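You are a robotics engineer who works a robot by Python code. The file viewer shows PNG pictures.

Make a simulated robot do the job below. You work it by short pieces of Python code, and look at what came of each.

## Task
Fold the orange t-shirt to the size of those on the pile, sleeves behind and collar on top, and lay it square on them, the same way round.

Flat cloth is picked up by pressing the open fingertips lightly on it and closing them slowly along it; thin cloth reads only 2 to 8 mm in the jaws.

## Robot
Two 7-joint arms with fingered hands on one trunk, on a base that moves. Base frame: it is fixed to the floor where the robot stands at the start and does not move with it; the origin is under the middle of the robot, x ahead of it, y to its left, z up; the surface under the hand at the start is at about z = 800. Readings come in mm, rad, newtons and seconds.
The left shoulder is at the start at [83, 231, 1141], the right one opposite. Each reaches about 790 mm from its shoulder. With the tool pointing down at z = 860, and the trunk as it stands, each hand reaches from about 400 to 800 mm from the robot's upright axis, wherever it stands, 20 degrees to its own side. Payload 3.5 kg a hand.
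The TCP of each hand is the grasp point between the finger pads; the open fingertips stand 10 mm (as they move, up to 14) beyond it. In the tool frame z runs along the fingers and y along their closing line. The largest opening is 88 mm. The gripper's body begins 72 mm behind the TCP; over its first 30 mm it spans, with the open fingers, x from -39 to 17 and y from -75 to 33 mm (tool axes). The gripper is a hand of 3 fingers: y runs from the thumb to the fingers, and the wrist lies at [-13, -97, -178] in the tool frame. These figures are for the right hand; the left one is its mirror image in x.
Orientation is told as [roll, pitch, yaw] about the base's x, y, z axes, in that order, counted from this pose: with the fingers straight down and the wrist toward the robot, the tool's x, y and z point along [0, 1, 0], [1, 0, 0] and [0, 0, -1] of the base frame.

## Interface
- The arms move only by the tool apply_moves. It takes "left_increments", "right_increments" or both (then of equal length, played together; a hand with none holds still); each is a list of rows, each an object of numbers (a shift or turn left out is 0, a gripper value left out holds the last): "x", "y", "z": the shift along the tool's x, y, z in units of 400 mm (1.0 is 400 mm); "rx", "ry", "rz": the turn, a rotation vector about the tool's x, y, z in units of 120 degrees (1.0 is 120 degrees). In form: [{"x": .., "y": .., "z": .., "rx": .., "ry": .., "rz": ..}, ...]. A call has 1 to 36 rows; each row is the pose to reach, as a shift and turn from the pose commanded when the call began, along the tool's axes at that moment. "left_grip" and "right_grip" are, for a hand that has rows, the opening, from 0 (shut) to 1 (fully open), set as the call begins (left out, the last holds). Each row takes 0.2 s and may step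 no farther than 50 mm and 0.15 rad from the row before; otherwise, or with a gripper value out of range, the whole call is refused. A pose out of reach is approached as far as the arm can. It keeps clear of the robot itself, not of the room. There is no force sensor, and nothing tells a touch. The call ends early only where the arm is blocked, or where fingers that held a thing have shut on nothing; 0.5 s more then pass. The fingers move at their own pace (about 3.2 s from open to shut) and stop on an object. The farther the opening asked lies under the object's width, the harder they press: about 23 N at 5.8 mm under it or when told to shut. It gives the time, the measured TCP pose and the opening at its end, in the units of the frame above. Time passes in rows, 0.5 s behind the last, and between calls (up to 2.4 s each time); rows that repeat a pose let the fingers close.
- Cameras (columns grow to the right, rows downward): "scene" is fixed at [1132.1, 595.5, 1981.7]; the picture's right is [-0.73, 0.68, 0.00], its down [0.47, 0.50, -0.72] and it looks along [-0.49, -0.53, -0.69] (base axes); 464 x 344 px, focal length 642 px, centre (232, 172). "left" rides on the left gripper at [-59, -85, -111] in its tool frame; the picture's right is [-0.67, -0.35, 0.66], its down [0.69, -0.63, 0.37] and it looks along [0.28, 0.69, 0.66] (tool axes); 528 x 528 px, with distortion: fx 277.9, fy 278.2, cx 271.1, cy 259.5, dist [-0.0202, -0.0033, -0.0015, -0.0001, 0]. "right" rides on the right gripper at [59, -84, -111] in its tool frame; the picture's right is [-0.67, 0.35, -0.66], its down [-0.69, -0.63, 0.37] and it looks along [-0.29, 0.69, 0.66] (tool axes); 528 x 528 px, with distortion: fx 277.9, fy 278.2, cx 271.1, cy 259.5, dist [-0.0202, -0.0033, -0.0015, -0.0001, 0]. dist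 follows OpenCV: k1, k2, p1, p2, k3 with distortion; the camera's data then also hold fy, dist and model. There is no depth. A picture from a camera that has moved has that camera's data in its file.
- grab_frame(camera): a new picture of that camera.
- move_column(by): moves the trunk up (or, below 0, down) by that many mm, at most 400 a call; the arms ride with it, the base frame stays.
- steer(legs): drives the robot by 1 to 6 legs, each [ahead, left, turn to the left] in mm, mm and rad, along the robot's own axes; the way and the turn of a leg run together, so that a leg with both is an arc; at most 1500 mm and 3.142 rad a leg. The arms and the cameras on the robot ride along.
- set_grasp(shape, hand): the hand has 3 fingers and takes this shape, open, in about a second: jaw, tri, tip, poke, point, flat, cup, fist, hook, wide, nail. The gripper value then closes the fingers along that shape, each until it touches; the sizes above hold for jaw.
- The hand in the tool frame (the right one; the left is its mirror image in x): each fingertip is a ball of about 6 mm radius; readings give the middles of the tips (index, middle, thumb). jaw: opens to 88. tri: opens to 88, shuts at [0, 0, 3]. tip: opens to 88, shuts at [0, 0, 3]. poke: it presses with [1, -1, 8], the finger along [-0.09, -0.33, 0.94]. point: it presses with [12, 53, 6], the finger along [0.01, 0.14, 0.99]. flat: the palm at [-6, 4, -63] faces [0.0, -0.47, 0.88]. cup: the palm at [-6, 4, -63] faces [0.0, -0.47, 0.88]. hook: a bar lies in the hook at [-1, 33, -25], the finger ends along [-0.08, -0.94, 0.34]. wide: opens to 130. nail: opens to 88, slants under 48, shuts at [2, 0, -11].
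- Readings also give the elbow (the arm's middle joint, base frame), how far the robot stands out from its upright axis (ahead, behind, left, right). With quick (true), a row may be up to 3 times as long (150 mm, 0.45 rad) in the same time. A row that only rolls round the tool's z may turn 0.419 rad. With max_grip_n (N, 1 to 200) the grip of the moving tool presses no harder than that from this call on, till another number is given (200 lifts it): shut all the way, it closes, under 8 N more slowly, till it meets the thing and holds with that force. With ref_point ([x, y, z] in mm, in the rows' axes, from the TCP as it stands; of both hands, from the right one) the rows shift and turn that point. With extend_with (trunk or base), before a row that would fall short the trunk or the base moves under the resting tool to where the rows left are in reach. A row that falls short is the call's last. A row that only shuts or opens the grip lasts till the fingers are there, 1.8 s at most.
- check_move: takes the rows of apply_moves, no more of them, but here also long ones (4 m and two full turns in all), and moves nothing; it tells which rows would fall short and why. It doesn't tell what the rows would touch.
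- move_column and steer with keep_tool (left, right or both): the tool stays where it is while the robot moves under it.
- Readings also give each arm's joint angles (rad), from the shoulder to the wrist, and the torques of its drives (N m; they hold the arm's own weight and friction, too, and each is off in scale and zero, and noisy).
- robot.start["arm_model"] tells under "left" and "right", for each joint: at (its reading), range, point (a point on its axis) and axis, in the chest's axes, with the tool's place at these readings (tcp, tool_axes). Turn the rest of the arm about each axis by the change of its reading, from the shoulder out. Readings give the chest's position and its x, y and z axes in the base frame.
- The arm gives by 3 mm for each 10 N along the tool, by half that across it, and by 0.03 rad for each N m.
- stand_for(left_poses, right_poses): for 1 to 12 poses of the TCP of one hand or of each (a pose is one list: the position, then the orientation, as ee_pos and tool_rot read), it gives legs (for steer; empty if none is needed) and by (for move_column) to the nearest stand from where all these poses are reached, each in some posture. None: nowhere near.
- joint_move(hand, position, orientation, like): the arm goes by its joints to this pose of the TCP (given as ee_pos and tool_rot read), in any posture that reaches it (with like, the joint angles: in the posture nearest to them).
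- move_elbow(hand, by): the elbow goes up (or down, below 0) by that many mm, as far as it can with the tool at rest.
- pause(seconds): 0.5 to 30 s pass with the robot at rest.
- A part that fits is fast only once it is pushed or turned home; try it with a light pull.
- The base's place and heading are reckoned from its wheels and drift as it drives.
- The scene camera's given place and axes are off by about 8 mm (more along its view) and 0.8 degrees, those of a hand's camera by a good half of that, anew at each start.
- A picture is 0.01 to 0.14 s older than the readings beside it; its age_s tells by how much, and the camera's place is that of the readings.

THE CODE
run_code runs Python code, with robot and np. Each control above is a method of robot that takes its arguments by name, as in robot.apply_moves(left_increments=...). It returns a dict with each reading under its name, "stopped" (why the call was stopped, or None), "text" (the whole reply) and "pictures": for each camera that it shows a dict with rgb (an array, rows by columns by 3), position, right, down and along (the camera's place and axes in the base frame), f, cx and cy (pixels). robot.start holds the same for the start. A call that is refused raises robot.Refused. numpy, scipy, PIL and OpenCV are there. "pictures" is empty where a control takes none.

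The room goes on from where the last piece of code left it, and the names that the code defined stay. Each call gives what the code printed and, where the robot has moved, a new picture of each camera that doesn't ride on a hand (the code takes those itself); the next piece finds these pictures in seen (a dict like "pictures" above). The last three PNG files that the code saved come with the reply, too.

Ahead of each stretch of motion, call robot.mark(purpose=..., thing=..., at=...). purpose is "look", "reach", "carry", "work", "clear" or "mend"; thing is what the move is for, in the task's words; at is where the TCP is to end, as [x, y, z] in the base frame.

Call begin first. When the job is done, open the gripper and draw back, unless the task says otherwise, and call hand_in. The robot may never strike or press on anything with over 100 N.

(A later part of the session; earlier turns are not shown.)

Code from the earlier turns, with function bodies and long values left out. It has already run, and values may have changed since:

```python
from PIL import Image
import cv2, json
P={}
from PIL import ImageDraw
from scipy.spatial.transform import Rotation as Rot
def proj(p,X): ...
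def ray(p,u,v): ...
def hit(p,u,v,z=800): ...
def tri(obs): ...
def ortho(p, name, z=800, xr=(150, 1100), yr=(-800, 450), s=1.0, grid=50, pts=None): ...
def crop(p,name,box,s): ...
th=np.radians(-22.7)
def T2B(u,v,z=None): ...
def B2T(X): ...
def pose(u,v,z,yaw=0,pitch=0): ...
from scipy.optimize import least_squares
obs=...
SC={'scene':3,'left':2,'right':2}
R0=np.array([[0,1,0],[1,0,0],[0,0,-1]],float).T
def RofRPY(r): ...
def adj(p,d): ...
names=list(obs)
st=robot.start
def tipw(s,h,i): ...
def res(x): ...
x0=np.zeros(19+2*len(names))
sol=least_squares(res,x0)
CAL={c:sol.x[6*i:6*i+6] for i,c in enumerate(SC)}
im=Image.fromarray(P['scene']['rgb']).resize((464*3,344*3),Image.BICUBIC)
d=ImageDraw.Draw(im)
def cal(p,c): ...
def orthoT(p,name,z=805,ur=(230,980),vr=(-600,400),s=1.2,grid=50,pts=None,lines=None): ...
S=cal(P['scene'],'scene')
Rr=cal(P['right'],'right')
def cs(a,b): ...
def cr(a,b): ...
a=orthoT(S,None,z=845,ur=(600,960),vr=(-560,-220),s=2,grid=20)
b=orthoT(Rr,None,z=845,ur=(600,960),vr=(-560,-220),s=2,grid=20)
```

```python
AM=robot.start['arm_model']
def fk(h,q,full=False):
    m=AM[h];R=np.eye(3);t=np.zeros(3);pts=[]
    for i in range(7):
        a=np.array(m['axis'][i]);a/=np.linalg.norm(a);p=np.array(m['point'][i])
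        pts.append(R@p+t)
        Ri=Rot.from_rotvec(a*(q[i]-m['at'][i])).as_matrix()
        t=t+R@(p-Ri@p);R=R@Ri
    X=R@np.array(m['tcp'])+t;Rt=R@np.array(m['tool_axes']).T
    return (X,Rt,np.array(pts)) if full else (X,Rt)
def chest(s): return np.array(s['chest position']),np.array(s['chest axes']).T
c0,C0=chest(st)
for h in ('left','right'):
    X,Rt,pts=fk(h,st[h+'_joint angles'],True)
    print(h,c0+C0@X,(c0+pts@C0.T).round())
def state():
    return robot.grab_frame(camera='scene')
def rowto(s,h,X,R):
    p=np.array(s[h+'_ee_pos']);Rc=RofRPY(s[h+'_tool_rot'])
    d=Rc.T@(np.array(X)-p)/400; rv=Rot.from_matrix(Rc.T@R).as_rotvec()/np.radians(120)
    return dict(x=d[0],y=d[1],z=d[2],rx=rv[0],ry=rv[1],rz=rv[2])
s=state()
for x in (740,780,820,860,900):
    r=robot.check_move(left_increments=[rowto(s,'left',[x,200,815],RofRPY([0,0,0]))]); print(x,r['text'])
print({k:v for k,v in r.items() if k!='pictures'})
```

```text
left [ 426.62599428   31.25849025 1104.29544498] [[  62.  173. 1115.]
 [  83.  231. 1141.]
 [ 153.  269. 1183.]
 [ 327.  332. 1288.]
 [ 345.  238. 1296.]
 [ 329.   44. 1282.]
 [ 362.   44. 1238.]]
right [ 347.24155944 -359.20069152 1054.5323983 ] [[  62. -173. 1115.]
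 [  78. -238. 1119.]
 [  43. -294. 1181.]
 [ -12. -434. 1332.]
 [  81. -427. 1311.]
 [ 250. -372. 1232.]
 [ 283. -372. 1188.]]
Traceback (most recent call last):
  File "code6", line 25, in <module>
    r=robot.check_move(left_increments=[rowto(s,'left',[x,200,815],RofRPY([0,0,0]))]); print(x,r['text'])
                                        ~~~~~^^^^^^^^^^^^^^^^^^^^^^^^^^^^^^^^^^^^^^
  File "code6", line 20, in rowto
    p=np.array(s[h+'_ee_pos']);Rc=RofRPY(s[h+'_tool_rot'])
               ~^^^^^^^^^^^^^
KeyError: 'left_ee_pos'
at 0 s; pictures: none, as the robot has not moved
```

```python
print(s.keys())
s=robot.start
for x in (740,780,820,860,900,950):
    r=robot.check_move(left_increments=[rowto(s,'left',[x,200,815],RofRPY([0,0,0]))]); print(x,r['text'])
print({k:v for k,v in r.items() if k!='pictures'})
```

```text
dict_keys(['stopped', 'text', 'taken', 'pictures'])
740 every row is in reach
left fingertips at the last pose, as now bent (base frame): [[788.0, 196.0, 814.0], [789.0, 210.0, 813.0], [689.0, 201.0, 815.0]]
780 left hand would fall short: row 1 (row 1: the arm is stretched; short by 29.0 mm and 0.0 rad; the last pose is in reach with the trunk moved by -150.0 mm; with extend_with the robot looks for a place from which the rows are in reach)
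left fingertips at the last pose, as now bent (base frame): [[828.0, 195.0, 814.0], [829.0, 209.0, 813.0], [729.0, 201.0, 815.0]]
820 left hand would fall short: row 1 (row 1: the arm is stretched; short by 75.0 mm and 0.0 rad; the last pose is in reach with the trunk moved by -100.0 mm; with extend_with the robot looks for a place from which the rows are in reach)
left fingertips at the last pose, as now bent (base frame): [[868.0, 195.0, 814.0], [869.0, 209.0, 813.0], [769.0, 201.0, 815.0]]
860 left hand would fall short: row 1 (row 1: the arm is stretched; short by 120.0 mm and 0.0 rad; no clear posture reaches the last pose from here; it does with the base 100.0 mm ahead and 0.0 to the left and the trunk moved by -150.0; with extend_with the robot looks for a place from which the rows are in reach)
left fingertips at the last pose, as now bent (base frame): [[908.0, 195.0, 814.0], [909.0, 209.0, 813.0], [809.0, 200.0, 815.0]]
900 left hand would fall short: row 1 (row 1: the arm is stretched; short by 164.0 mm and 0.0 rad; no clear posture reaches the last pose from here; it does with the base 100.0 mm ahead and 0.0 to the left and the trunk moved by -150.0; with extend_with the robot looks for a place from which the rows are in reach)
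left fingertips at the last pose, as now bent (base frame): [[948.0, 195.0, 815.0], [949.0, 209.0, 814.0], [849.0, 200.0, 815.0]]
950 left hand would fall short: row 1 (row 1: the arm is stretched; short by 219.0 mm and 0.0 rad; no clear posture reaches the last pose from here; it does with the base 200.0 mm ahead and 0.0 to the left and the trunk moved by -150.0; with extend_with the robot looks for a place from which the rows are in reach)
left fingertips at the last pose, as now bent (base frame): [[998.0, 195.0, 815.0], [999.0, 209.0, 814.0], [899.0, 200.0, 815.0]]
{'stopped': None, 'text': 'left hand would fall short: row 1 (row 1: the arm is stretched; short by 219.0 mm and 0.0 rad; no clear posture reaches the last pose from here; it does with the base 200.0 mm ahead and 0.0 to the left and the trunk moved by -150.0; with extend_with the robot looks for a place from which the rows are in reach)\nleft fingertips at the last pose, as now bent (base frame): [[998.0, 195.0, 815.0], [999.0, 209.0, 814.0], [899.0, 200.0, 815.0]]', 'left hand would fall short': 'row 1 (row 1: the arm is stretched; short by 219.0 mm and 0.0 rad; no clear posture reaches the last pose from here; it does with the base 200.0 mm ahead and 0.0 to the left and the trunk moved by -150.0; with extend_with the robot looks for a place from which the rows are in reach)', 'left fingertips at the last pose, as now bent (base frame)': [[998.0, 195.0, 815.0], [999.0, 209.0, 814.0], [899.0, 200.0, 815.0]]}
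at 0 s; pictures: scene
```

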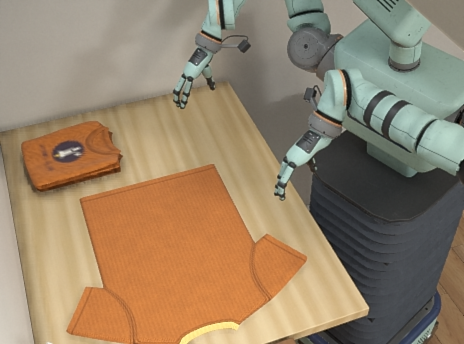

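```python
for z in (815,1070):
  for x in (800,830,840,850,860,880):
    r=robot.check_move(left_increments=[rowto(s,'left',[x,230,z],RofRPY([0,0,0]))]); print(z,x,r['text'].split('\n')[0][40:230])
def RT(yaw=0,pitch=0,roll=0):
    # degrees; yaw in table axes; pitch>0: fingers point ahead (wrist lower)
    return Rot.from_euler('z',th+np.radians(yaw)).as_matrix()@Rot.from_euler('y',-np.radians(pitch)).as_matrix()@Rot.from_euler('x',np.radians(roll)).as_matrix()@R0
def rpy(R): return Rot.from_matrix(R@R0.T).as_euler('xyz')
def PS(u,v,z,yaw=0,pitch=0): return list(T2B(u,v,z))+list(rpy(RT(yaw,pitch)))
def sf(nm,l,r):
    o=robot.stand_for(left_poses=l,right_poses=r); 
    t=''
    if o and o.get('legs'):
        x=np.zeros(2);hd=0
        for a,b,c in o['legs']:
            x+=np.array([a*np.cos(hd)-b*np.sin(hd),a*np.sin(hd)+b*np.cos(hd)]);hd+=c
        t=(B2T(x).round(),round(np.degrees(hd-th)))
    print(nm,o['text'].replace('\n',' '),t)
sf('far',[PS(845,135,815,-10)],[PS(755,-190,815)])
for p in (0,20,40,60):
    sf(f'pile p{p}',[PS(850,-280,1070,-25,p)],[PS(850,-440,1070,-5,p)])
    sf(f'pile low p{p}',[PS(665,-280,860,-25,p)],[PS(665,-440,860,-5,p)])
```

```text
815 800 : the arm is stretched; short by 52.0 mm and 0.0 rad; the last pose is in reach with the trunk moved by -150.0 mm; with extend_with the robot looks for a place from which the rows are in rea
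815 830 : the arm is stretched; short by 85.0 mm and 0.0 rad; the last pose is in reach with the trunk moved by -150.0 mm; with extend_with the robot looks for a place from which the rows are in rea
815 840 : the arm is stretched; short by 98.0 mm and 0.0 rad; the last pose is in reach with the trunk moved by -150.0 mm; with extend_with the robot looks for a place from which the rows are in rea
815 850 : the arm is stretched; short by 109.0 mm and 0.0 rad; no clear posture reaches the last pose from here; it does with the base 100.0 mm ahead and 0.0 to the left and the trunk moved by -150.
815 860 : the arm is stretched; short by 120.0 mm and 0.0 rad; no clear posture reaches the last pose from here; it does with the base 100.0 mm ahead and 0.0 to the left and the trunk moved by -150.
815 880 : the arm is stretched; short by 143.0 mm and 0.0 rad; no clear posture reaches the last pose from here; it does with the base 100.0 mm ahead and 0.0 to the left and the trunk moved by -150.
1070 800 : the arm is stretched; short by 45.0 mm and 0.0 rad; no clear posture reaches the last pose from here; it does with the base 100.0 mm ahead and 0.0 to the left; it does with the tool turned
1070 830 : the arm is stretched; short by 78.0 mm and 0.0 rad; no clear posture reaches the last pose from here; it does with the base 200.0 mm ahead and 0.0 to the left; with extend_with the robot l
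1070 840 : the arm is stretched; short by 90.0 mm and 0.0 rad; no clear posture reaches the last pose from here; it does with the base 200.0 mm ahead and 0.0 to the left; with extend_with the robot l
1070 850 : the arm is stretched; short by 100.0 mm and 0.0 rad; no clear posture reaches the last pose from here; it does with the base 200.0 mm ahead and 0.0 to the left; with extend_with the robot 
1070 860 : the arm is stretched; short by 112.0 mm and 0.0 rad; no clear posture reaches the last pose from here; it does with the base 200.0 mm ahead and 0.0 to the left; with extend_with the robot 
1070 880 : the arm is stretched; short by 133.0 mm and 0.0 rad; no clear posture reaches the last pose from here; it does with the base 200.0 mm ahead and 0.0 to the left; with extend_with the robot 
far legs: [[150.0, 0.0, 0.0], [0.0, 0.0, -0.524]] by: -100.0 (array([138.,  58.]), -7)
pile p0 legs: None by: None 
pile low p0 legs: [[75.0, -225.0, 0.0], [0.0, 0.0, -0.262]] by: -100.0 (array([ 156., -179.]), 8)
pile p20 legs: [[75.0, -225.0, 0.0], [0.0, 0.0, -0.524]] by: -100.0 (array([ 156., -179.]), -7)
pile low p20 legs: [[75.0, -150.0, 0.0], [0.0, 0.0, -0.262]] by: -100.0 (array([ 127., -109.]), 8)
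pile p40 legs: [[75.0, -225.0, 0.0], [0.0, 0.0, -0.524]] by: -100.0 (array([ 156., -179.]), -7)
pile low p40 legs: [[0.0, -150.0, 0.0], [0.0, 0.0, -0.262]] by: -100.0 (array([  58., -138.]), 8)
pile p60 legs: [[75.0, -225.0, 0.0], [0.0, 0.0, -0.524]] by: -100.0 (array([ 156., -179.]), -7)
pile low p60 legs: [[0.0, -225.0, 0.0]] by: -100.0 (array([  87., -208.]), 23)
at 0 s; pictures: scene
```

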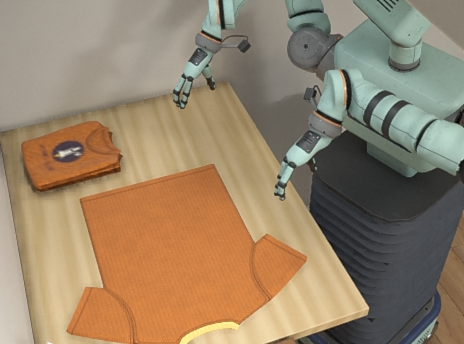

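```python
from scipy.spatial.transform import Slerp
CMD={}; LAST={'s':robot.start}
def sync(s,hs=('left','right')):
    LAST['s']=s
    for h in hs: CMD[h]=(np.array(s[h+'_ee_pos'],float),RofRPY(s[h+'_tool_rot']))
def show(s,tq=False):
    LAST['s']=s
    print('t',s.get('time'),'stopped',s.get('stopped'))
    for h in ('left','right'):
        p=np.array(s[h+'_ee_pos']);e=np.degrees(s[h+'_tool_rot']);e[2]-=np.degrees(th)
        print(h,'T',B2T(p).round(1),'rpy',e.round(1),'err',(B2T(p-CMD[h][0])).round(1) if h in CMD else '','gap',s[h+'_finger_gap'],'elbow',B2T(s[h+'_elbow']).round(),'q',s[h+'_joint angles'])
        if tq: print('   tq',s[h+'_joint torques'],'tips',s[h+'_fingertips'])
    b=s['robot x, y, heading'];print('base',B2T(b[:2]).round(1),round(np.degrees(b[2]-th),1),'chest',B2T(s['chest position']).round(),round(np.degrees(np.arcsin(-s['chest axes'][0][2])),1),'out',s['stands out'],s['trunk travel left (down, up)'])
    for k in s:
        if 'short' in k: print(k,s[k])
def rows_of(h,path):
    p,Rc=CMD[h];out=[]
    for X,R in path:
        d=Rc.T@(np.array(X)-p)/400; rv=Rot.from_matrix(Rc.T@R).as_rotvec()/np.radians(120)
        out.append(dict(x=float(d[0]),y=float(d[1]),z=float(d[2]),rx=float(rv[0]),ry=float(rv[1]),rz=float(rv[2])))
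    return out
def go(L=None,R=None,lg=None,rg=None,check=False,**kw):
    a={}
    if L is not None: a['left_increments']=rows_of('left',L)
    if R is not None: a['right_increments']=rows_of('right',R)
    if check:
        o=robot.check_move(**a,**kw); print('check:',o['text'].split('\nleft fingertips')[0].split('\nright fingertips')[0]); return o
    if lg is not None: a['left_grip']=lg
    if rg is not None: a['right_grip']=rg
    o=robot.apply_moves(**a,**kw)
    if L is not None: CMD['left']=(np.array(L[-1][0]),L[-1][1])
    if R is not None: CMD['right']=(np.array(R[-1][0]),R[-1][1])
    LAST['s']=o
    if o['stopped'] or any('short' in k for k in o): print('!!',o['text'])
    return o
def W(u,v,z,yaw=0,pitch=0,roll=0): return (T2B(u,v,z),RT(yaw,pitch,roll))
from scipy.interpolate import PchipInterpolator
def path(h,wps,n,ease=True,start=None):
    pts=[start or CMD[h]]+list(wps)
    X=np.array([p[0] for p in pts]);Rs=Rot.from_matrix([p[1] for p in pts])
    seg=np.maximum(np.linalg.norm(np.diff(X,axis=0),axis=1),(Rs[:-1].inv()*Rs[1:]).magnitude()*300)+1e-3
    t=np.r_[0,np.cumsum(seg)];t/=t[-1]
    f=PchipInterpolator(t,X);sl=Slerp(t,Rs)
    k=np.arange(1,n+1)/n
    if ease: k=0.5*k+0.5*(k*k*(3-2*k))
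    k=np.clip(k,0,1)
    return [(f(a),sl(a).as_matrix()) for a in k]
def steps(h,pp):
    pts=[CMD[h]]+pp
    return round(max(np.linalg.norm(a[0]-b[0]) for a,b in zip(pts,pts[1:])),1),round(max(Rot.from_matrix(a[1].T@b[1]).magnitude() for a,b in zip(pts,pts[1:])),3)
def pics(cs=('scene','left','right')):
    return {c:robot.grab_frame(camera=c)['pictures'][c] for c in cs}
robot.mark(purpose='reach',thing='orange t-shirt, near sleeve and hem',at=list(T2B(370,140,815)))
s=robot.steer(legs=[[30,38,float(th)-0.002]])
sync(s);show(s)
P1=pics()
orthoT(cal(P1['left'],'left'),'o_l.png');orthoT(cal(P1['right'],'right'),'o_r.png')
Image.fromarray(P1['scene']['rgb']).resize((1392,1032),Image.BICUBIC).save('sc.png')
```

```text
t 1.6 stopped None
left T [ 451.2   75.  1101.9] rpy [ 0.1  0.  -0.1] err [0. 0. 0.] gap 87.7 elbow [ 350.  376. 1288.] q [2.15, 0.915, -1.321, 2.112, 2.063, -1.895, 2.288]
right T [ 371.2 -315.  1053.1] rpy [0.1 0.  0. ] err [0. 0. 0.] gap 87.7 elbow [   9. -389. 1332.] q [0.902, 2.566, -0.738, 2.482, 2.089, -0.648, 0.724]
base [22.8 43.9] 0.1 chest [  47.   44. 1120.] 10.0 out [490.0, 250.0, 390.0, 510.0] [-199.0, 256.0]
at 2 s; pictures: scene, o_l.png, o_r.png, sc.png
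```

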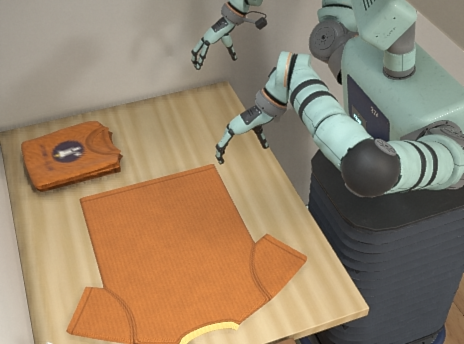

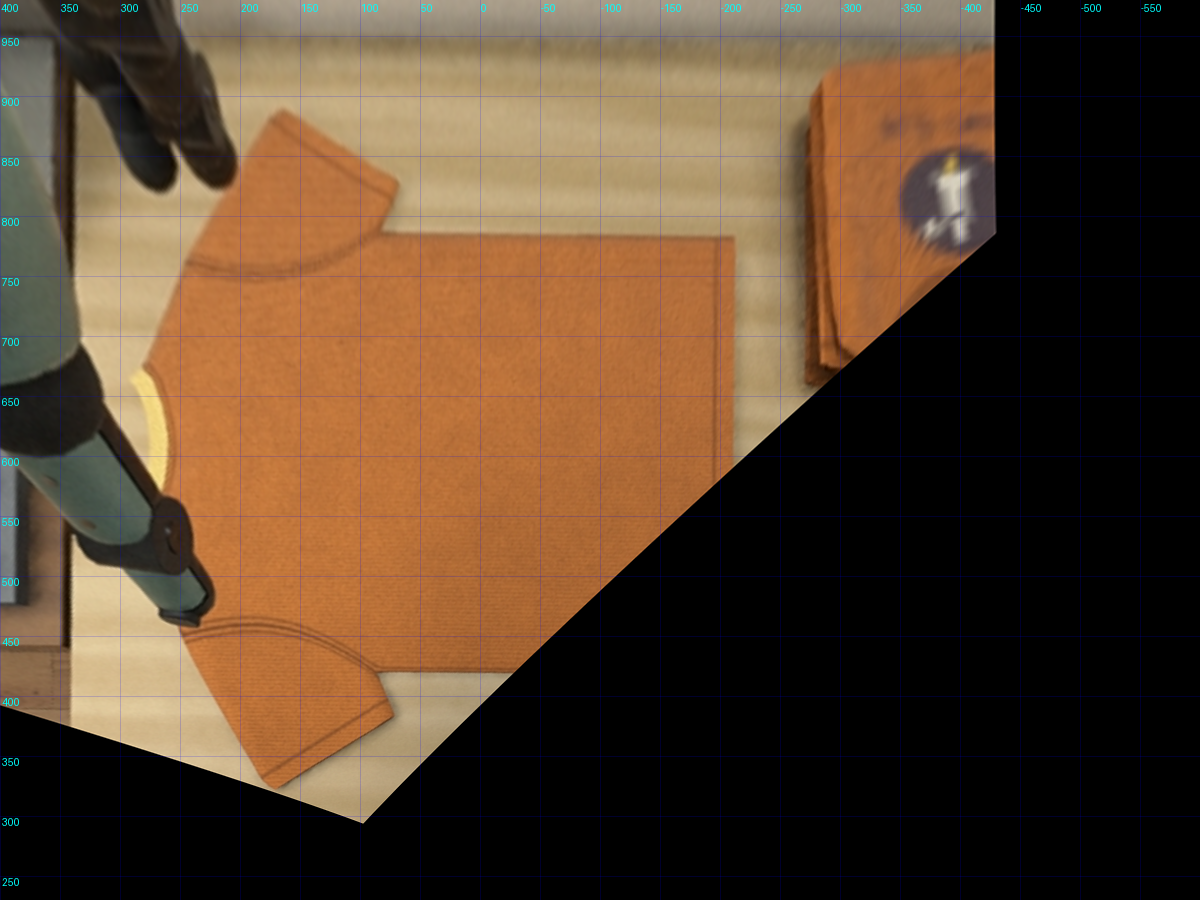

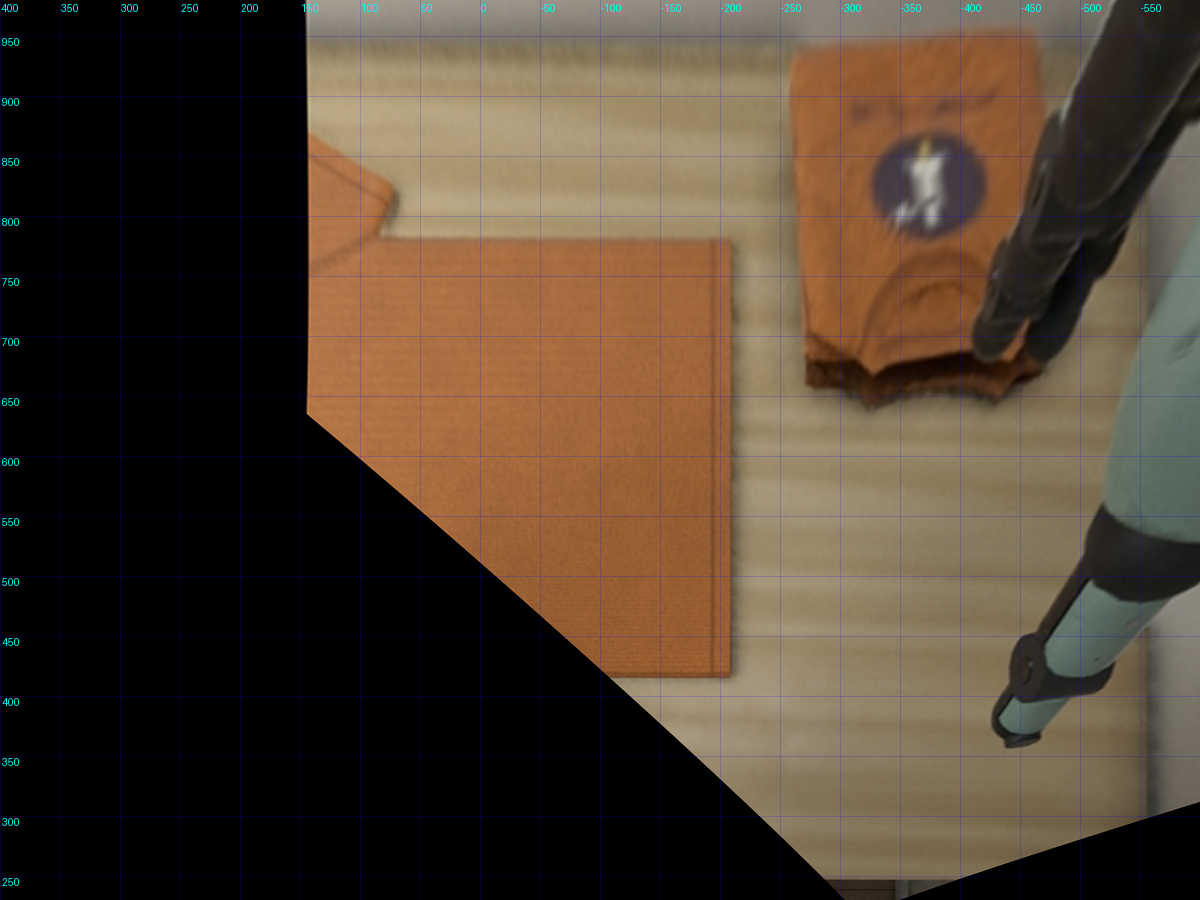

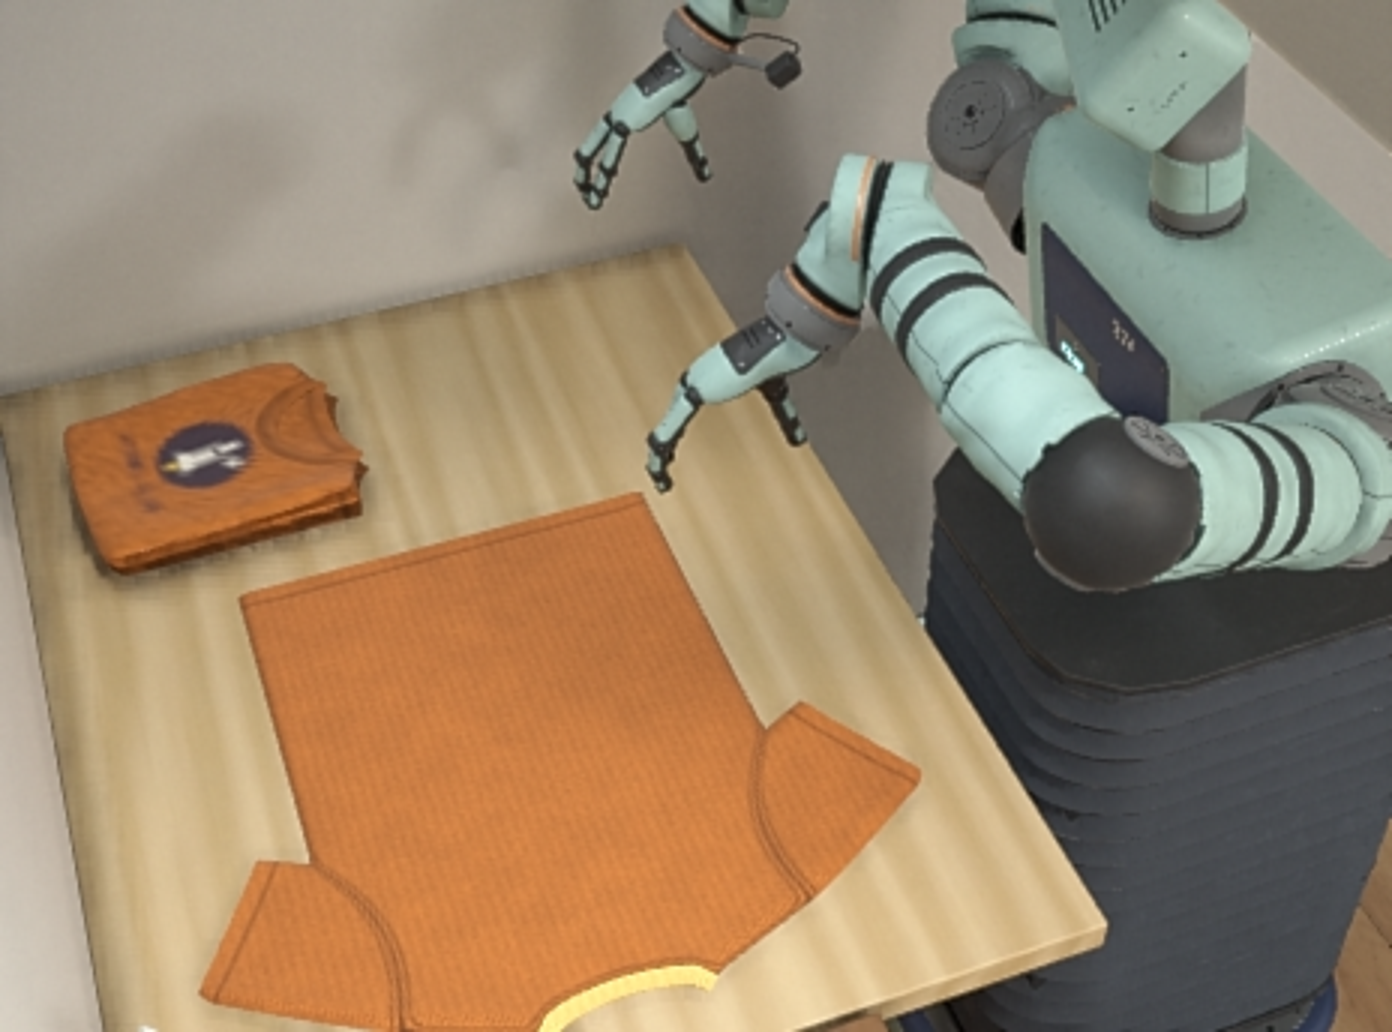

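```python
pl=path('left',[W(400,120,950,-45),W(364,127,850,-60)],14)
pr=path('right',[W(420,-220,940,60),W(433,-170,850,85)],14)
print(steps('left',pl),steps('right',pr))
pl2=path('left',[W(364,127,815,-60),W(420,127,900,-68),W(500,127,925,-80),W(600,127,890,-95),W(645,127,825,-100)],14,start=pl[-1])
pr2=path('right',[W(433,-170,815,85),W(500,-170,870,90),W(570,-170,825,90)],14,start=pr[-1])
o=go(pl+pl2,pr+pr2,check=True)
print(o['text'])
```

```text
(np.float64(25.1), 0.101) (np.float64(25.3), 0.132)
check: every row is in reach
every row is in reach
left fingertips at the last pose, as now bent (base frame): [[613.0, -170.0, 825.0], [624.0, -178.0, 824.0], [671.0, -89.0, 825.0]]
right fingertips at the last pose, as now bent (base frame): [[474.0, -329.0, 825.0], [487.0, -333.0, 824.0], [440.0, -422.0, 826.0]]
at 2 s; pictures: scene
```

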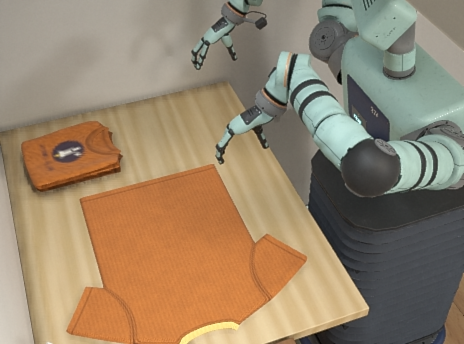

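```python
robot.mark(purpose='reach',thing='orange t-shirt, near cuff and near hem corner',at=list(T2B(364,127,815)))
s=go(pl,pr,lg=0.62,rg=0.6);show(s,True)
P2=pics()
def two(Pp,name,s=2):
    Image.fromarray(np.hstack([Pp['left']['rgb'],Pp['right']['rgb']])).resize((int(1056*s),int(528*s)),Image.BICUBIC).save(name)
def scn(Pp,name='sc.png'): Image.fromarray(Pp['scene']['rgb']).resize((1392,1032),Image.BICUBIC).save(name)
Image.fromarray(P2['left']['rgb']).resize((1056,1056),Image.BICUBIC).save('l.png');Image.fromarray(P2['right']['rgb']).resize((1056,1056),Image.BICUBIC).save('r.png');scn(P2)
```

```text
t 5.5 stopped None
left T [363.9 127.5 851.1] rpy [  0.    0.1 -59.8] err [-0.1  0.5  1.1] gap 57.5 elbow [ 299.  502. 1058.] q [1.1, 1.124, -1.22, 2.475, 1.121, -1.143, 0.977]
   tq [7.05, 4.52, 5.87, 1.73, -0.14, 0.18, -0.05] tips [[-5.0, 32.3, 3.8], [9.8, 34.0, 2.4], [-0.2, -33.9, 3.1]]
right T [ 432.5 -169.5  851.4] rpy [-0.1 -0.1 84.8] err [-0.5  0.5  1.4] gap 54.3 elbow [ 234. -464. 1096.] q [0.934, 1.407, -0.984, 2.061, 2.124, -0.998, -0.552]
   tq [8.31, 7.74, 5.04, 0.8, 0.26, 0.32, 0.02] tips [[4.6, 32.3, 4.1], [-8.5, 32.6, 2.6], [0.7, -32.3, 3.0]]
base [22.7 43.9] 0.1 chest [  48.   44. 1121.] 10.1 out [470.0, 250.0, 520.0, 580.0] [-199.0, 256.0]
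at 6 s; pictures: scene, l.png, r.png, sc.png
```

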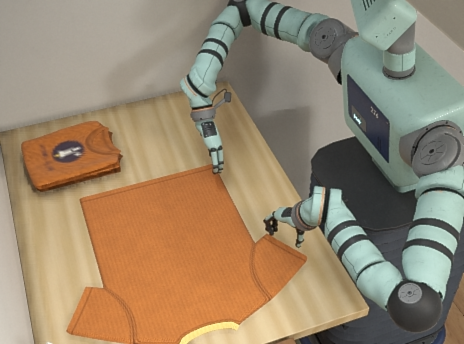

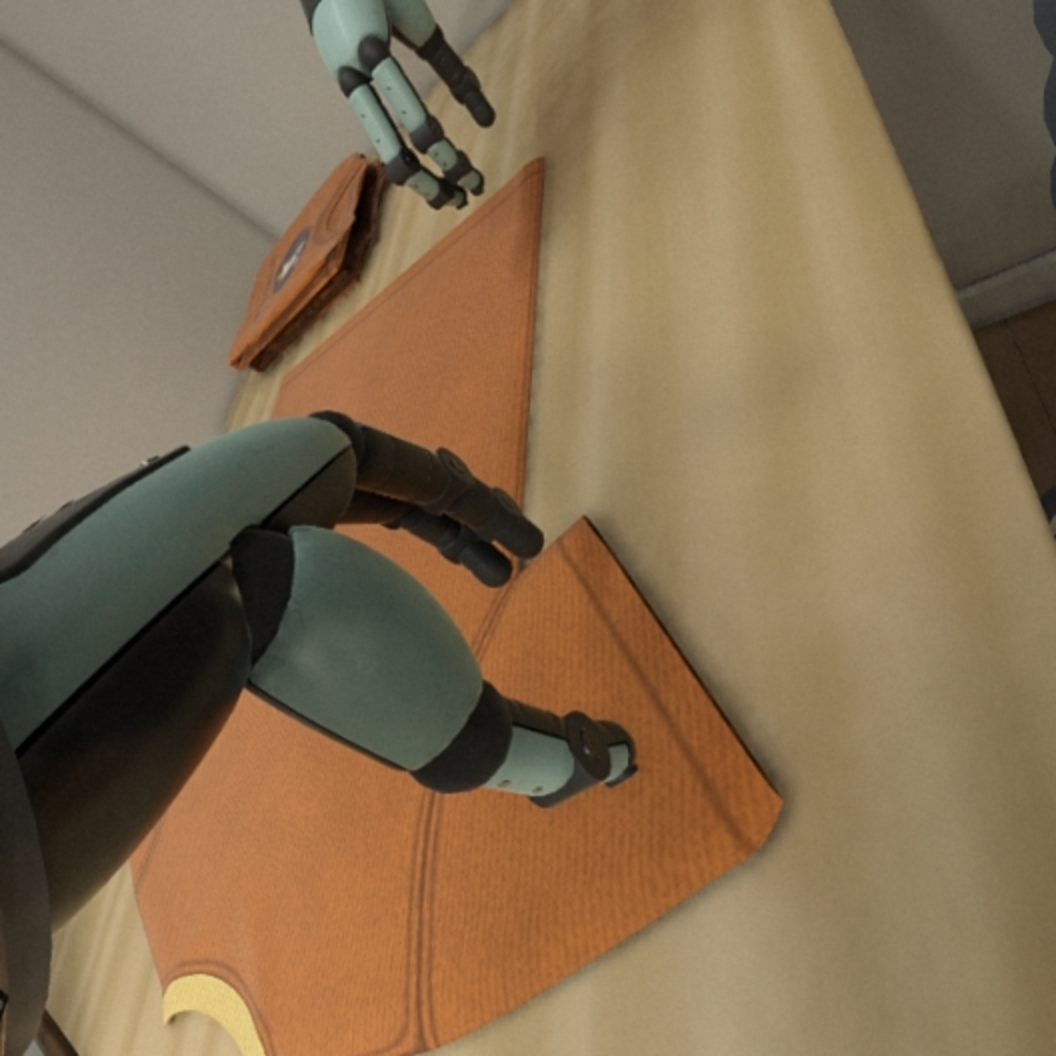

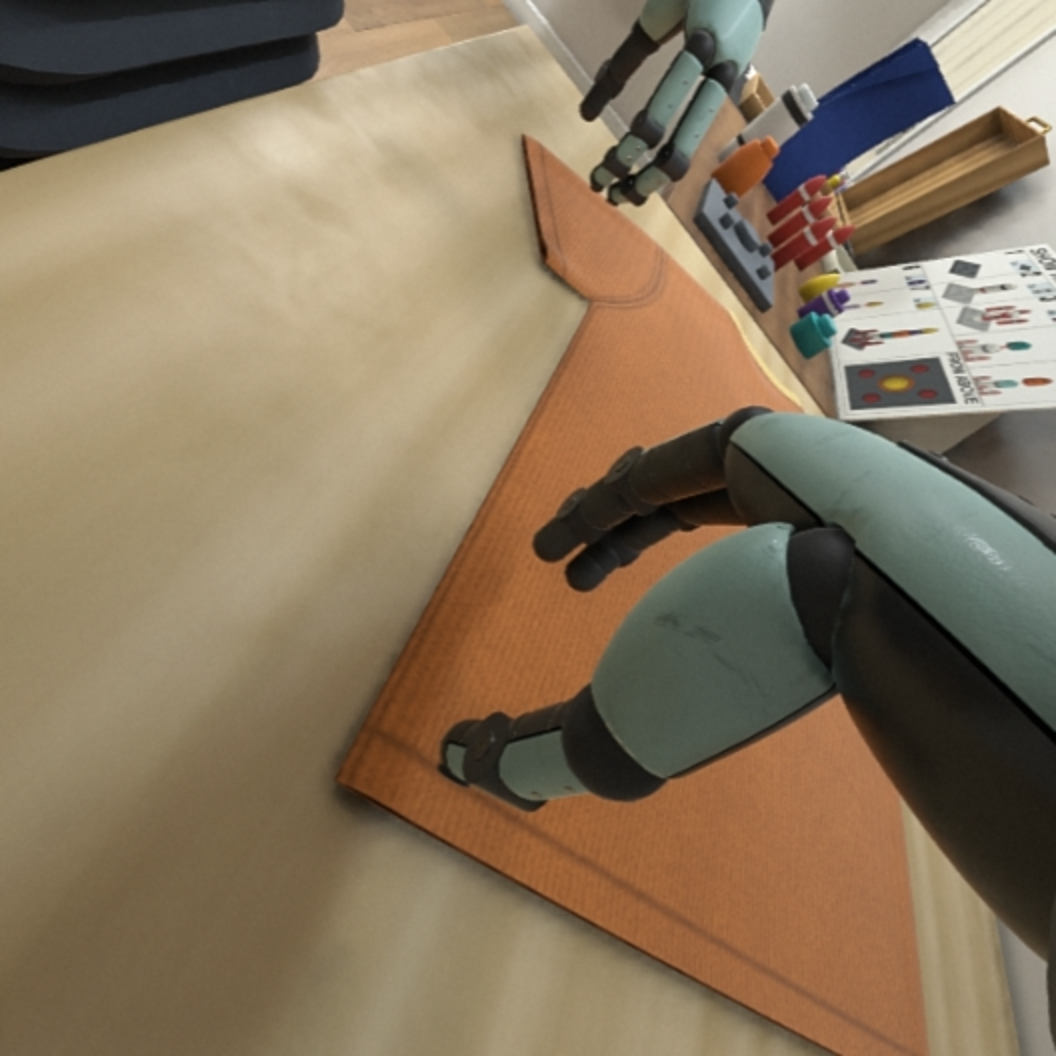

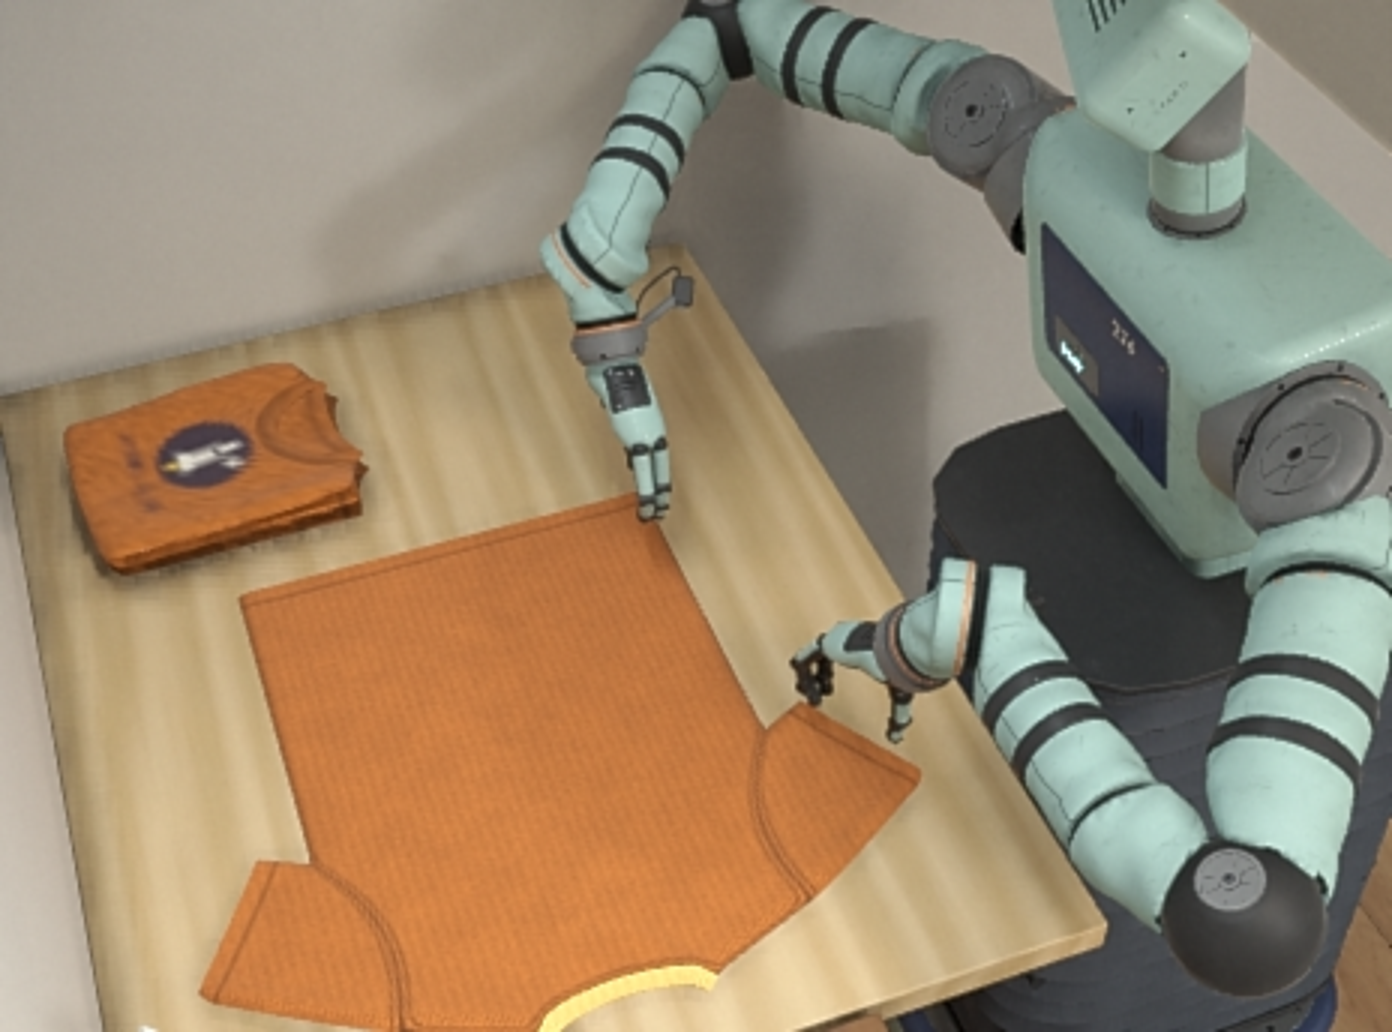

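```python
obs2={'hemN':[('right',P2,(337,780)),('left',P2,(542,157))],'slN2':[('left',P2,(585,516)),('right',P2,(545,262))],'slN':[('left',P2,(783,800)),('right',P2,(524,135))],
'pitN':[('left',P2,(524,562)),('right',P2,(587,303))],'tab':[('right',P2,(527,25))]}
OB={n:[(c,P,uv) for c,uv in obs[n].items()]+obs2.get(n,[]) for n in names}
def res(x):
    zt=x[18]; out=[]; dx=x[19:22]; zs=x[22]
    for k,n in enumerate(names):
        X=np.array([x[23+2*k],x[24+2*k],zt if n=='tab' else zs])
        for c,Pp,uv in OB[n]:
            i=list(SC).index(c); cam=adj(Pp[c],x[6*i:6*i+6]); Y=X.copy()
            if Pp is not P: Y[:2]=Rot.from_euler('z',dx[2]).as_matrix()[:2,:2]@X[:2]+dx[:2]
            out+=list((proj(cam,Y)-((np.array(uv)+.5)/SC[c]-.5))/0.8)
    out+=list(x[0:3]/[6,6,10])+list(x[3:6]/0.01)
    for i in (1,2): out+=list(x[6*i:6*i+3]/3)+list(x[6*i+3:6*i+6]/0.006)
    out+=[(zt-800)/10,(zs-zt-4)/3,dx[0]/4,dx[1]/4,dx[2]/0.01]
    return np.array(out)
x0=np.r_[sol.x[:19],0,0,0,808,sol.x[19:]]
sol2=least_squares(res,x0);print(sol2.cost,sol2.x[:23].round(4))
cov=np.linalg.inv(sol2.jac.T@sol2.jac);print(np.sqrt(np.diag(cov))[18:23])
CAL={c:sol2.x[6*i:6*i+6] for i,c in enumerate(SC)}
dx=sol2.x[19:22]
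for k,n in enumerate(names):
    X=sol2.x[23+2*k:25+2*k];print(n,B2T(X).round(),B2T(Rot.from_euler('z',dx[2]).as_matrix()[:2,:2]@X+dx[:2]).round())
tp=[B2T(tipw(s,h,i)) for h in ('left','right') for i in range(3)];print(np.round(tp))
a=orthoT(cal(P2['left'],'left'),None,z=sol2.x[22],ur=(280,520),vr=(20,260),s=3,grid=20,pts=tp);b=orthoT(cal(P2['right'],'right'),None,z=sol2.x[22],ur=(340,580),vr=(-280,-40),s=3,grid=20,pts=tp)
Image.fromarray(np.hstack([np.array(a),np.array(b)])).save('o2.png')
```

```text
19.678300904616144 [-1.371200e+00 -1.551900e+00 -1.005000e+01 -2.700000e-03  3.200000e-03
  9.800000e-03  2.768900e+00 -1.151000e+00  2.415000e-01 -2.600000e-03
  6.000000e-04 -3.000000e-04  1.339900e+00 -8.184000e-01  1.143800e+00
 -1.700000e-03 -1.600000e-03 -2.800000e-03  8.024820e+02  1.485900e+00
 -2.604400e+00  4.100000e-03  8.052311e+02]
[2.68425732 1.71560439 1.82327919 0.00314831 2.38638381]
hemN [ 419. -213.] [ 422. -213.]
hemF [ 783. -212.] [ 786. -211.]
pitN [418.  81.] [420.  81.]
slN [323. 169.] [324. 168.]
shN [448. 244.] [449. 244.]
colN [546. 289.] [547. 290.]
pitF [787.  79.] [789.  80.]
slF2 [825.  65.] [827.  67.]
slF [887. 164.] [889. 166.]
tab [256. 341.] [257. 340.]
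shF [761. 242.] [762. 243.]
colF [663. 288.] [664. 289.]
slN2 [384.  69.] [386.  69.]
[[ 376.   97.  847.]
 [ 389.  103.  849.]
 [ 347.  157.  848.]
 [ 431. -137.  847.]
 [ 444. -138.  849.]
 [ 429. -202.  848.]]
at 6 s; pictures: o2.png
```

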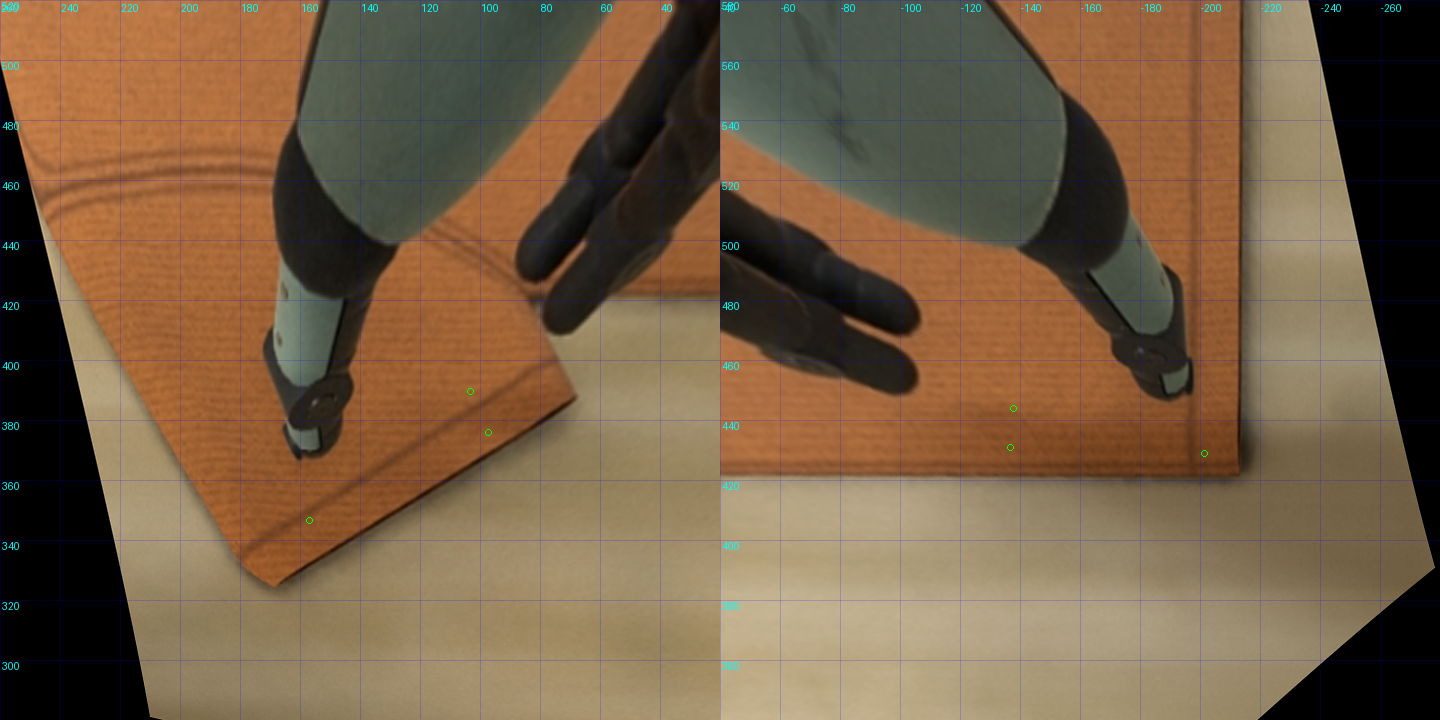

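```python
s=go(path('left',[W(363,126,816,-60)],4),path('right',[W(436,-169,816,88)],4));show(s,True)
s=go([W(363,126,812,-60)],[W(436,-169,812,88)]);show(s,True)
```

```text
t 6.7 stopped None
left T [363.4 126.4 817.2] rpy [  0.    0.1 -59.8] err [0.4 0.4 1.2] gap 57.5 elbow [ 292.  501. 1033.] q [1.012, 1.079, -1.251, 2.421, 1.005, -1.11, 0.944]
   tq [6.13, 4.42, 5.61, 2.48, -0.23, 0.22, -0.1] tips [[-5.0, 32.3, 3.8], [9.8, 34.0, 2.4], [-0.2, -33.9, 3.1]]
right T [ 435.9 -169.   818. ] rpy [-0.1 -0.1 87.8] err [-0.1  0.   2. ] gap 54.3 elbow [ 241. -457. 1073.] q [0.89, 1.332, -1.002, 1.986, 2.101, -1.005, -0.648]
   tq [9.18, 8.05, 5.16, 1.37, 0.21, 0.36, 0.06] tips [[4.6, 32.3, 4.1], [-8.5, 32.6, 2.6], [0.7, -32.3, 3.0]]
base [22.7 43.9] 0.1 chest [  48.   44. 1121.] 10.1 out [480.0, 250.0, 520.0, 570.0] [-199.0, 256.0]
t 7.3 stopped None
left T [363.2 126.7 813.2] rpy [  0.    0.1 -59.8] err [0.2 0.7 1.2] gap 54.8 elbow [ 291.  500. 1030.] q [1.002, 1.075, -1.255, 2.414, 0.993, -1.103, 0.939]
   tq [6.5, 4.0, 5.37, 2.69, -0.2, 0.11, 0.03] tips [[-5.0, 31.7, 4.0], [8.8, 32.8, 2.9], [0.1, -31.9, 3.9]]
right T [ 435.9 -169.   813.6] rpy [-0.2 -0.1 87.8] err [-0.1  0.   1.6] gap 54.3 elbow [ 241. -457. 1071.] q [0.883, 1.325, -1.005, 1.981, 2.093, -1.0, -0.654]
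   tq [8.74, 8.05, 5.12, 1.42, 0.21, 0.28, 0.04] tips [[4.6, 32.3, 4.1], [-8.5, 32.6, 2.6], [0.7, -32.3, 3.0]]
base [22.7 43.9] 0.1 chest [  48.   44. 1121.] 10.1 out [480.0, 250.0, 520.0, 570.0] [-199.0, 256.0]
at 8 s; pictures: scene
```

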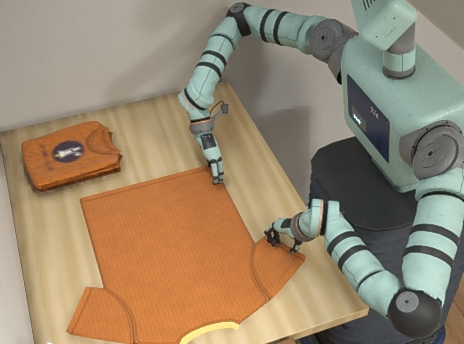

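```python
s=go([W(363,126,809,-60)],[W(436,-169,809,88)]);show(s,True)
P3=pics(('left','right'))
def twoc(Pp,name,s=4):
    Image.fromarray(np.hstack([Pp['left']['rgb'][230:450,210:400],Pp['right']['rgb'][230:450,142:332]])).resize((int(380*s),int(220*s)),Image.BICUBIC).save(name)
twoc(P3,'h.png')
```

```text
t 8.4 stopped None
left T [363.3 126.2 811.9] rpy [  0.1  -0.1 -59.8] err [0.3 0.2 2.9] gap 30.2 elbow [ 291.  500. 1029.] q [0.997, 1.073, -1.255, 2.409, 0.984, -1.098, 0.934]
   tq [5.46, 4.69, 3.22, 1.74, 0.29, -0.15, -0.08] tips [[-5.3, 21.6, 3.4], [8.6, 20.6, 2.5], [-0.7, -21.3, 1.7]]
right T [ 435.7 -169.   811.8] rpy [-0.2 -0.1 87.8] err [-0.3  0.   2.8] gap 54.5 elbow [ 241. -456. 1070.] q [0.881, 1.321, -1.005, 1.976, 2.089, -0.998, -0.658]
   tq [8.59, 7.04, 4.36, 0.96, 0.23, 0.01, 0.04] tips [[4.6, 32.3, 4.1], [-8.5, 32.6, 2.6], [0.7, -32.3, 3.0]]
base [22.7 43.9] 0.1 chest [  47.   44. 1121.] 10.0 out [480.0, 250.0, 520.0, 570.0] [-199.0, 256.0]
at 8 s; pictures: scene, h.png
```

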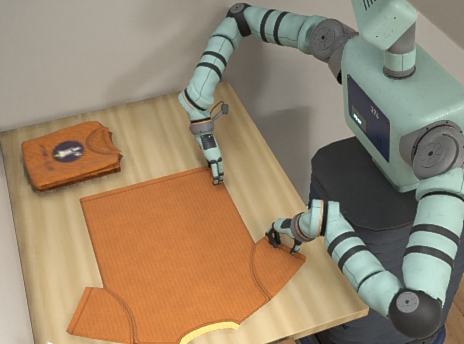

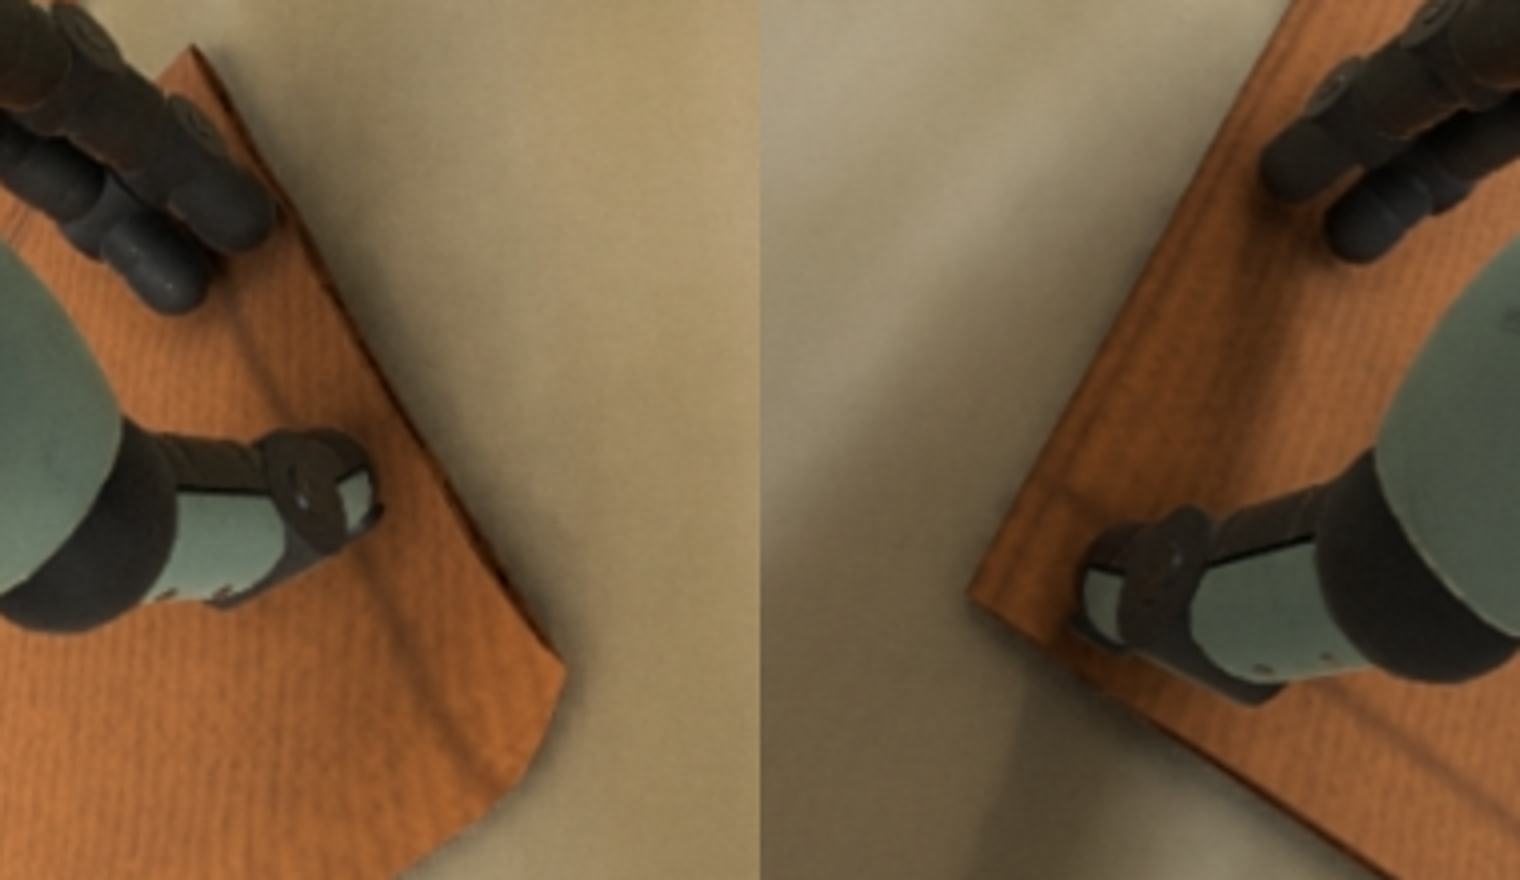

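```python
print(s['text'])
P4=pics(('left','right'))
tp=[B2T(tipw(s,h,i)) for h in ('left','right') for i in range(3)];print(np.round(tp))
a=orthoT(cal(P4['left'],'left'),None,z=805,ur=(280,520),vr=(20,260),s=3,grid=20,pts=tp);b=orthoT(cal(P4['right'],'right'),None,z=805,ur=(340,580),vr=(-280,-40),s=3,grid=20,pts=tp)
Image.fromarray(np.hstack([np.array(a),np.array(b)])).save('o2.png')
two(P4,'h.png',1.6)
```

```text
time: 8.4
left_ee_pos: [383.9, -23.8, 811.9]
left_tool_rot: [0.002, -0.002, -1.44]
left_finger_gap: 30.2
left_shape: jaw
left_fingertips: [[-5.3, 21.6, 3.4], [8.6, 20.6, 2.5], [-0.7, -21.3, 1.7]]
left_joint angles: [0.997, 1.073, -1.255, 2.409, 0.984, -1.098, 0.934]
left_joint torques: [5.46, 4.69, 3.22, 1.74, 0.29, -0.15, -0.08]
left_elbow: [461.0, 349.0, 1029.0]
right_ee_pos: [336.7, -324.0, 811.8]
right_tool_rot: [-0.004, -0.002, 1.136]
right_finger_gap: 54.5
right_shape: jaw
right_fingertips: [[4.6, 32.3, 4.1], [-8.5, 32.6, 2.6], [0.7, -32.3, 3.0]]
right_joint angles: [0.881, 1.321, -1.005, 1.976, 2.089, -0.998, -0.658]
right_joint torques: [8.59, 7.04, 4.36, 0.96, 0.23, 0.01, 0.04]
right_elbow: [46.1, -514.0, 1070.0]
left joints allow a turn about the tool's z of: [4.887, -1.222]
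right joints allow a turn about the tool's z of: [2.094, -3.84]
trunk travel left (down, up): [-199.0, 256.0]
robot x, y, heading: [37.9, 31.7, -0.395]
stands out: [480.0, 250.0, 520.0, 570.0]
chest position: [60.4, 22.5, 1120.9]
chest axes: [[0.9086, -0.3795, -0.1743], [0.3854, 0.9227, 0.0005], [0.1606, -0.0676, 0.9847]]
[[ 370.  105.  809.]
 [ 381.  113.  809.]
 [ 352.  144.  810.]
 [ 432. -137.  808.]
 [ 445. -137.  809.]
 [ 434. -201.  809.]]
at 8 s; pictures: o2.png, h.png
```

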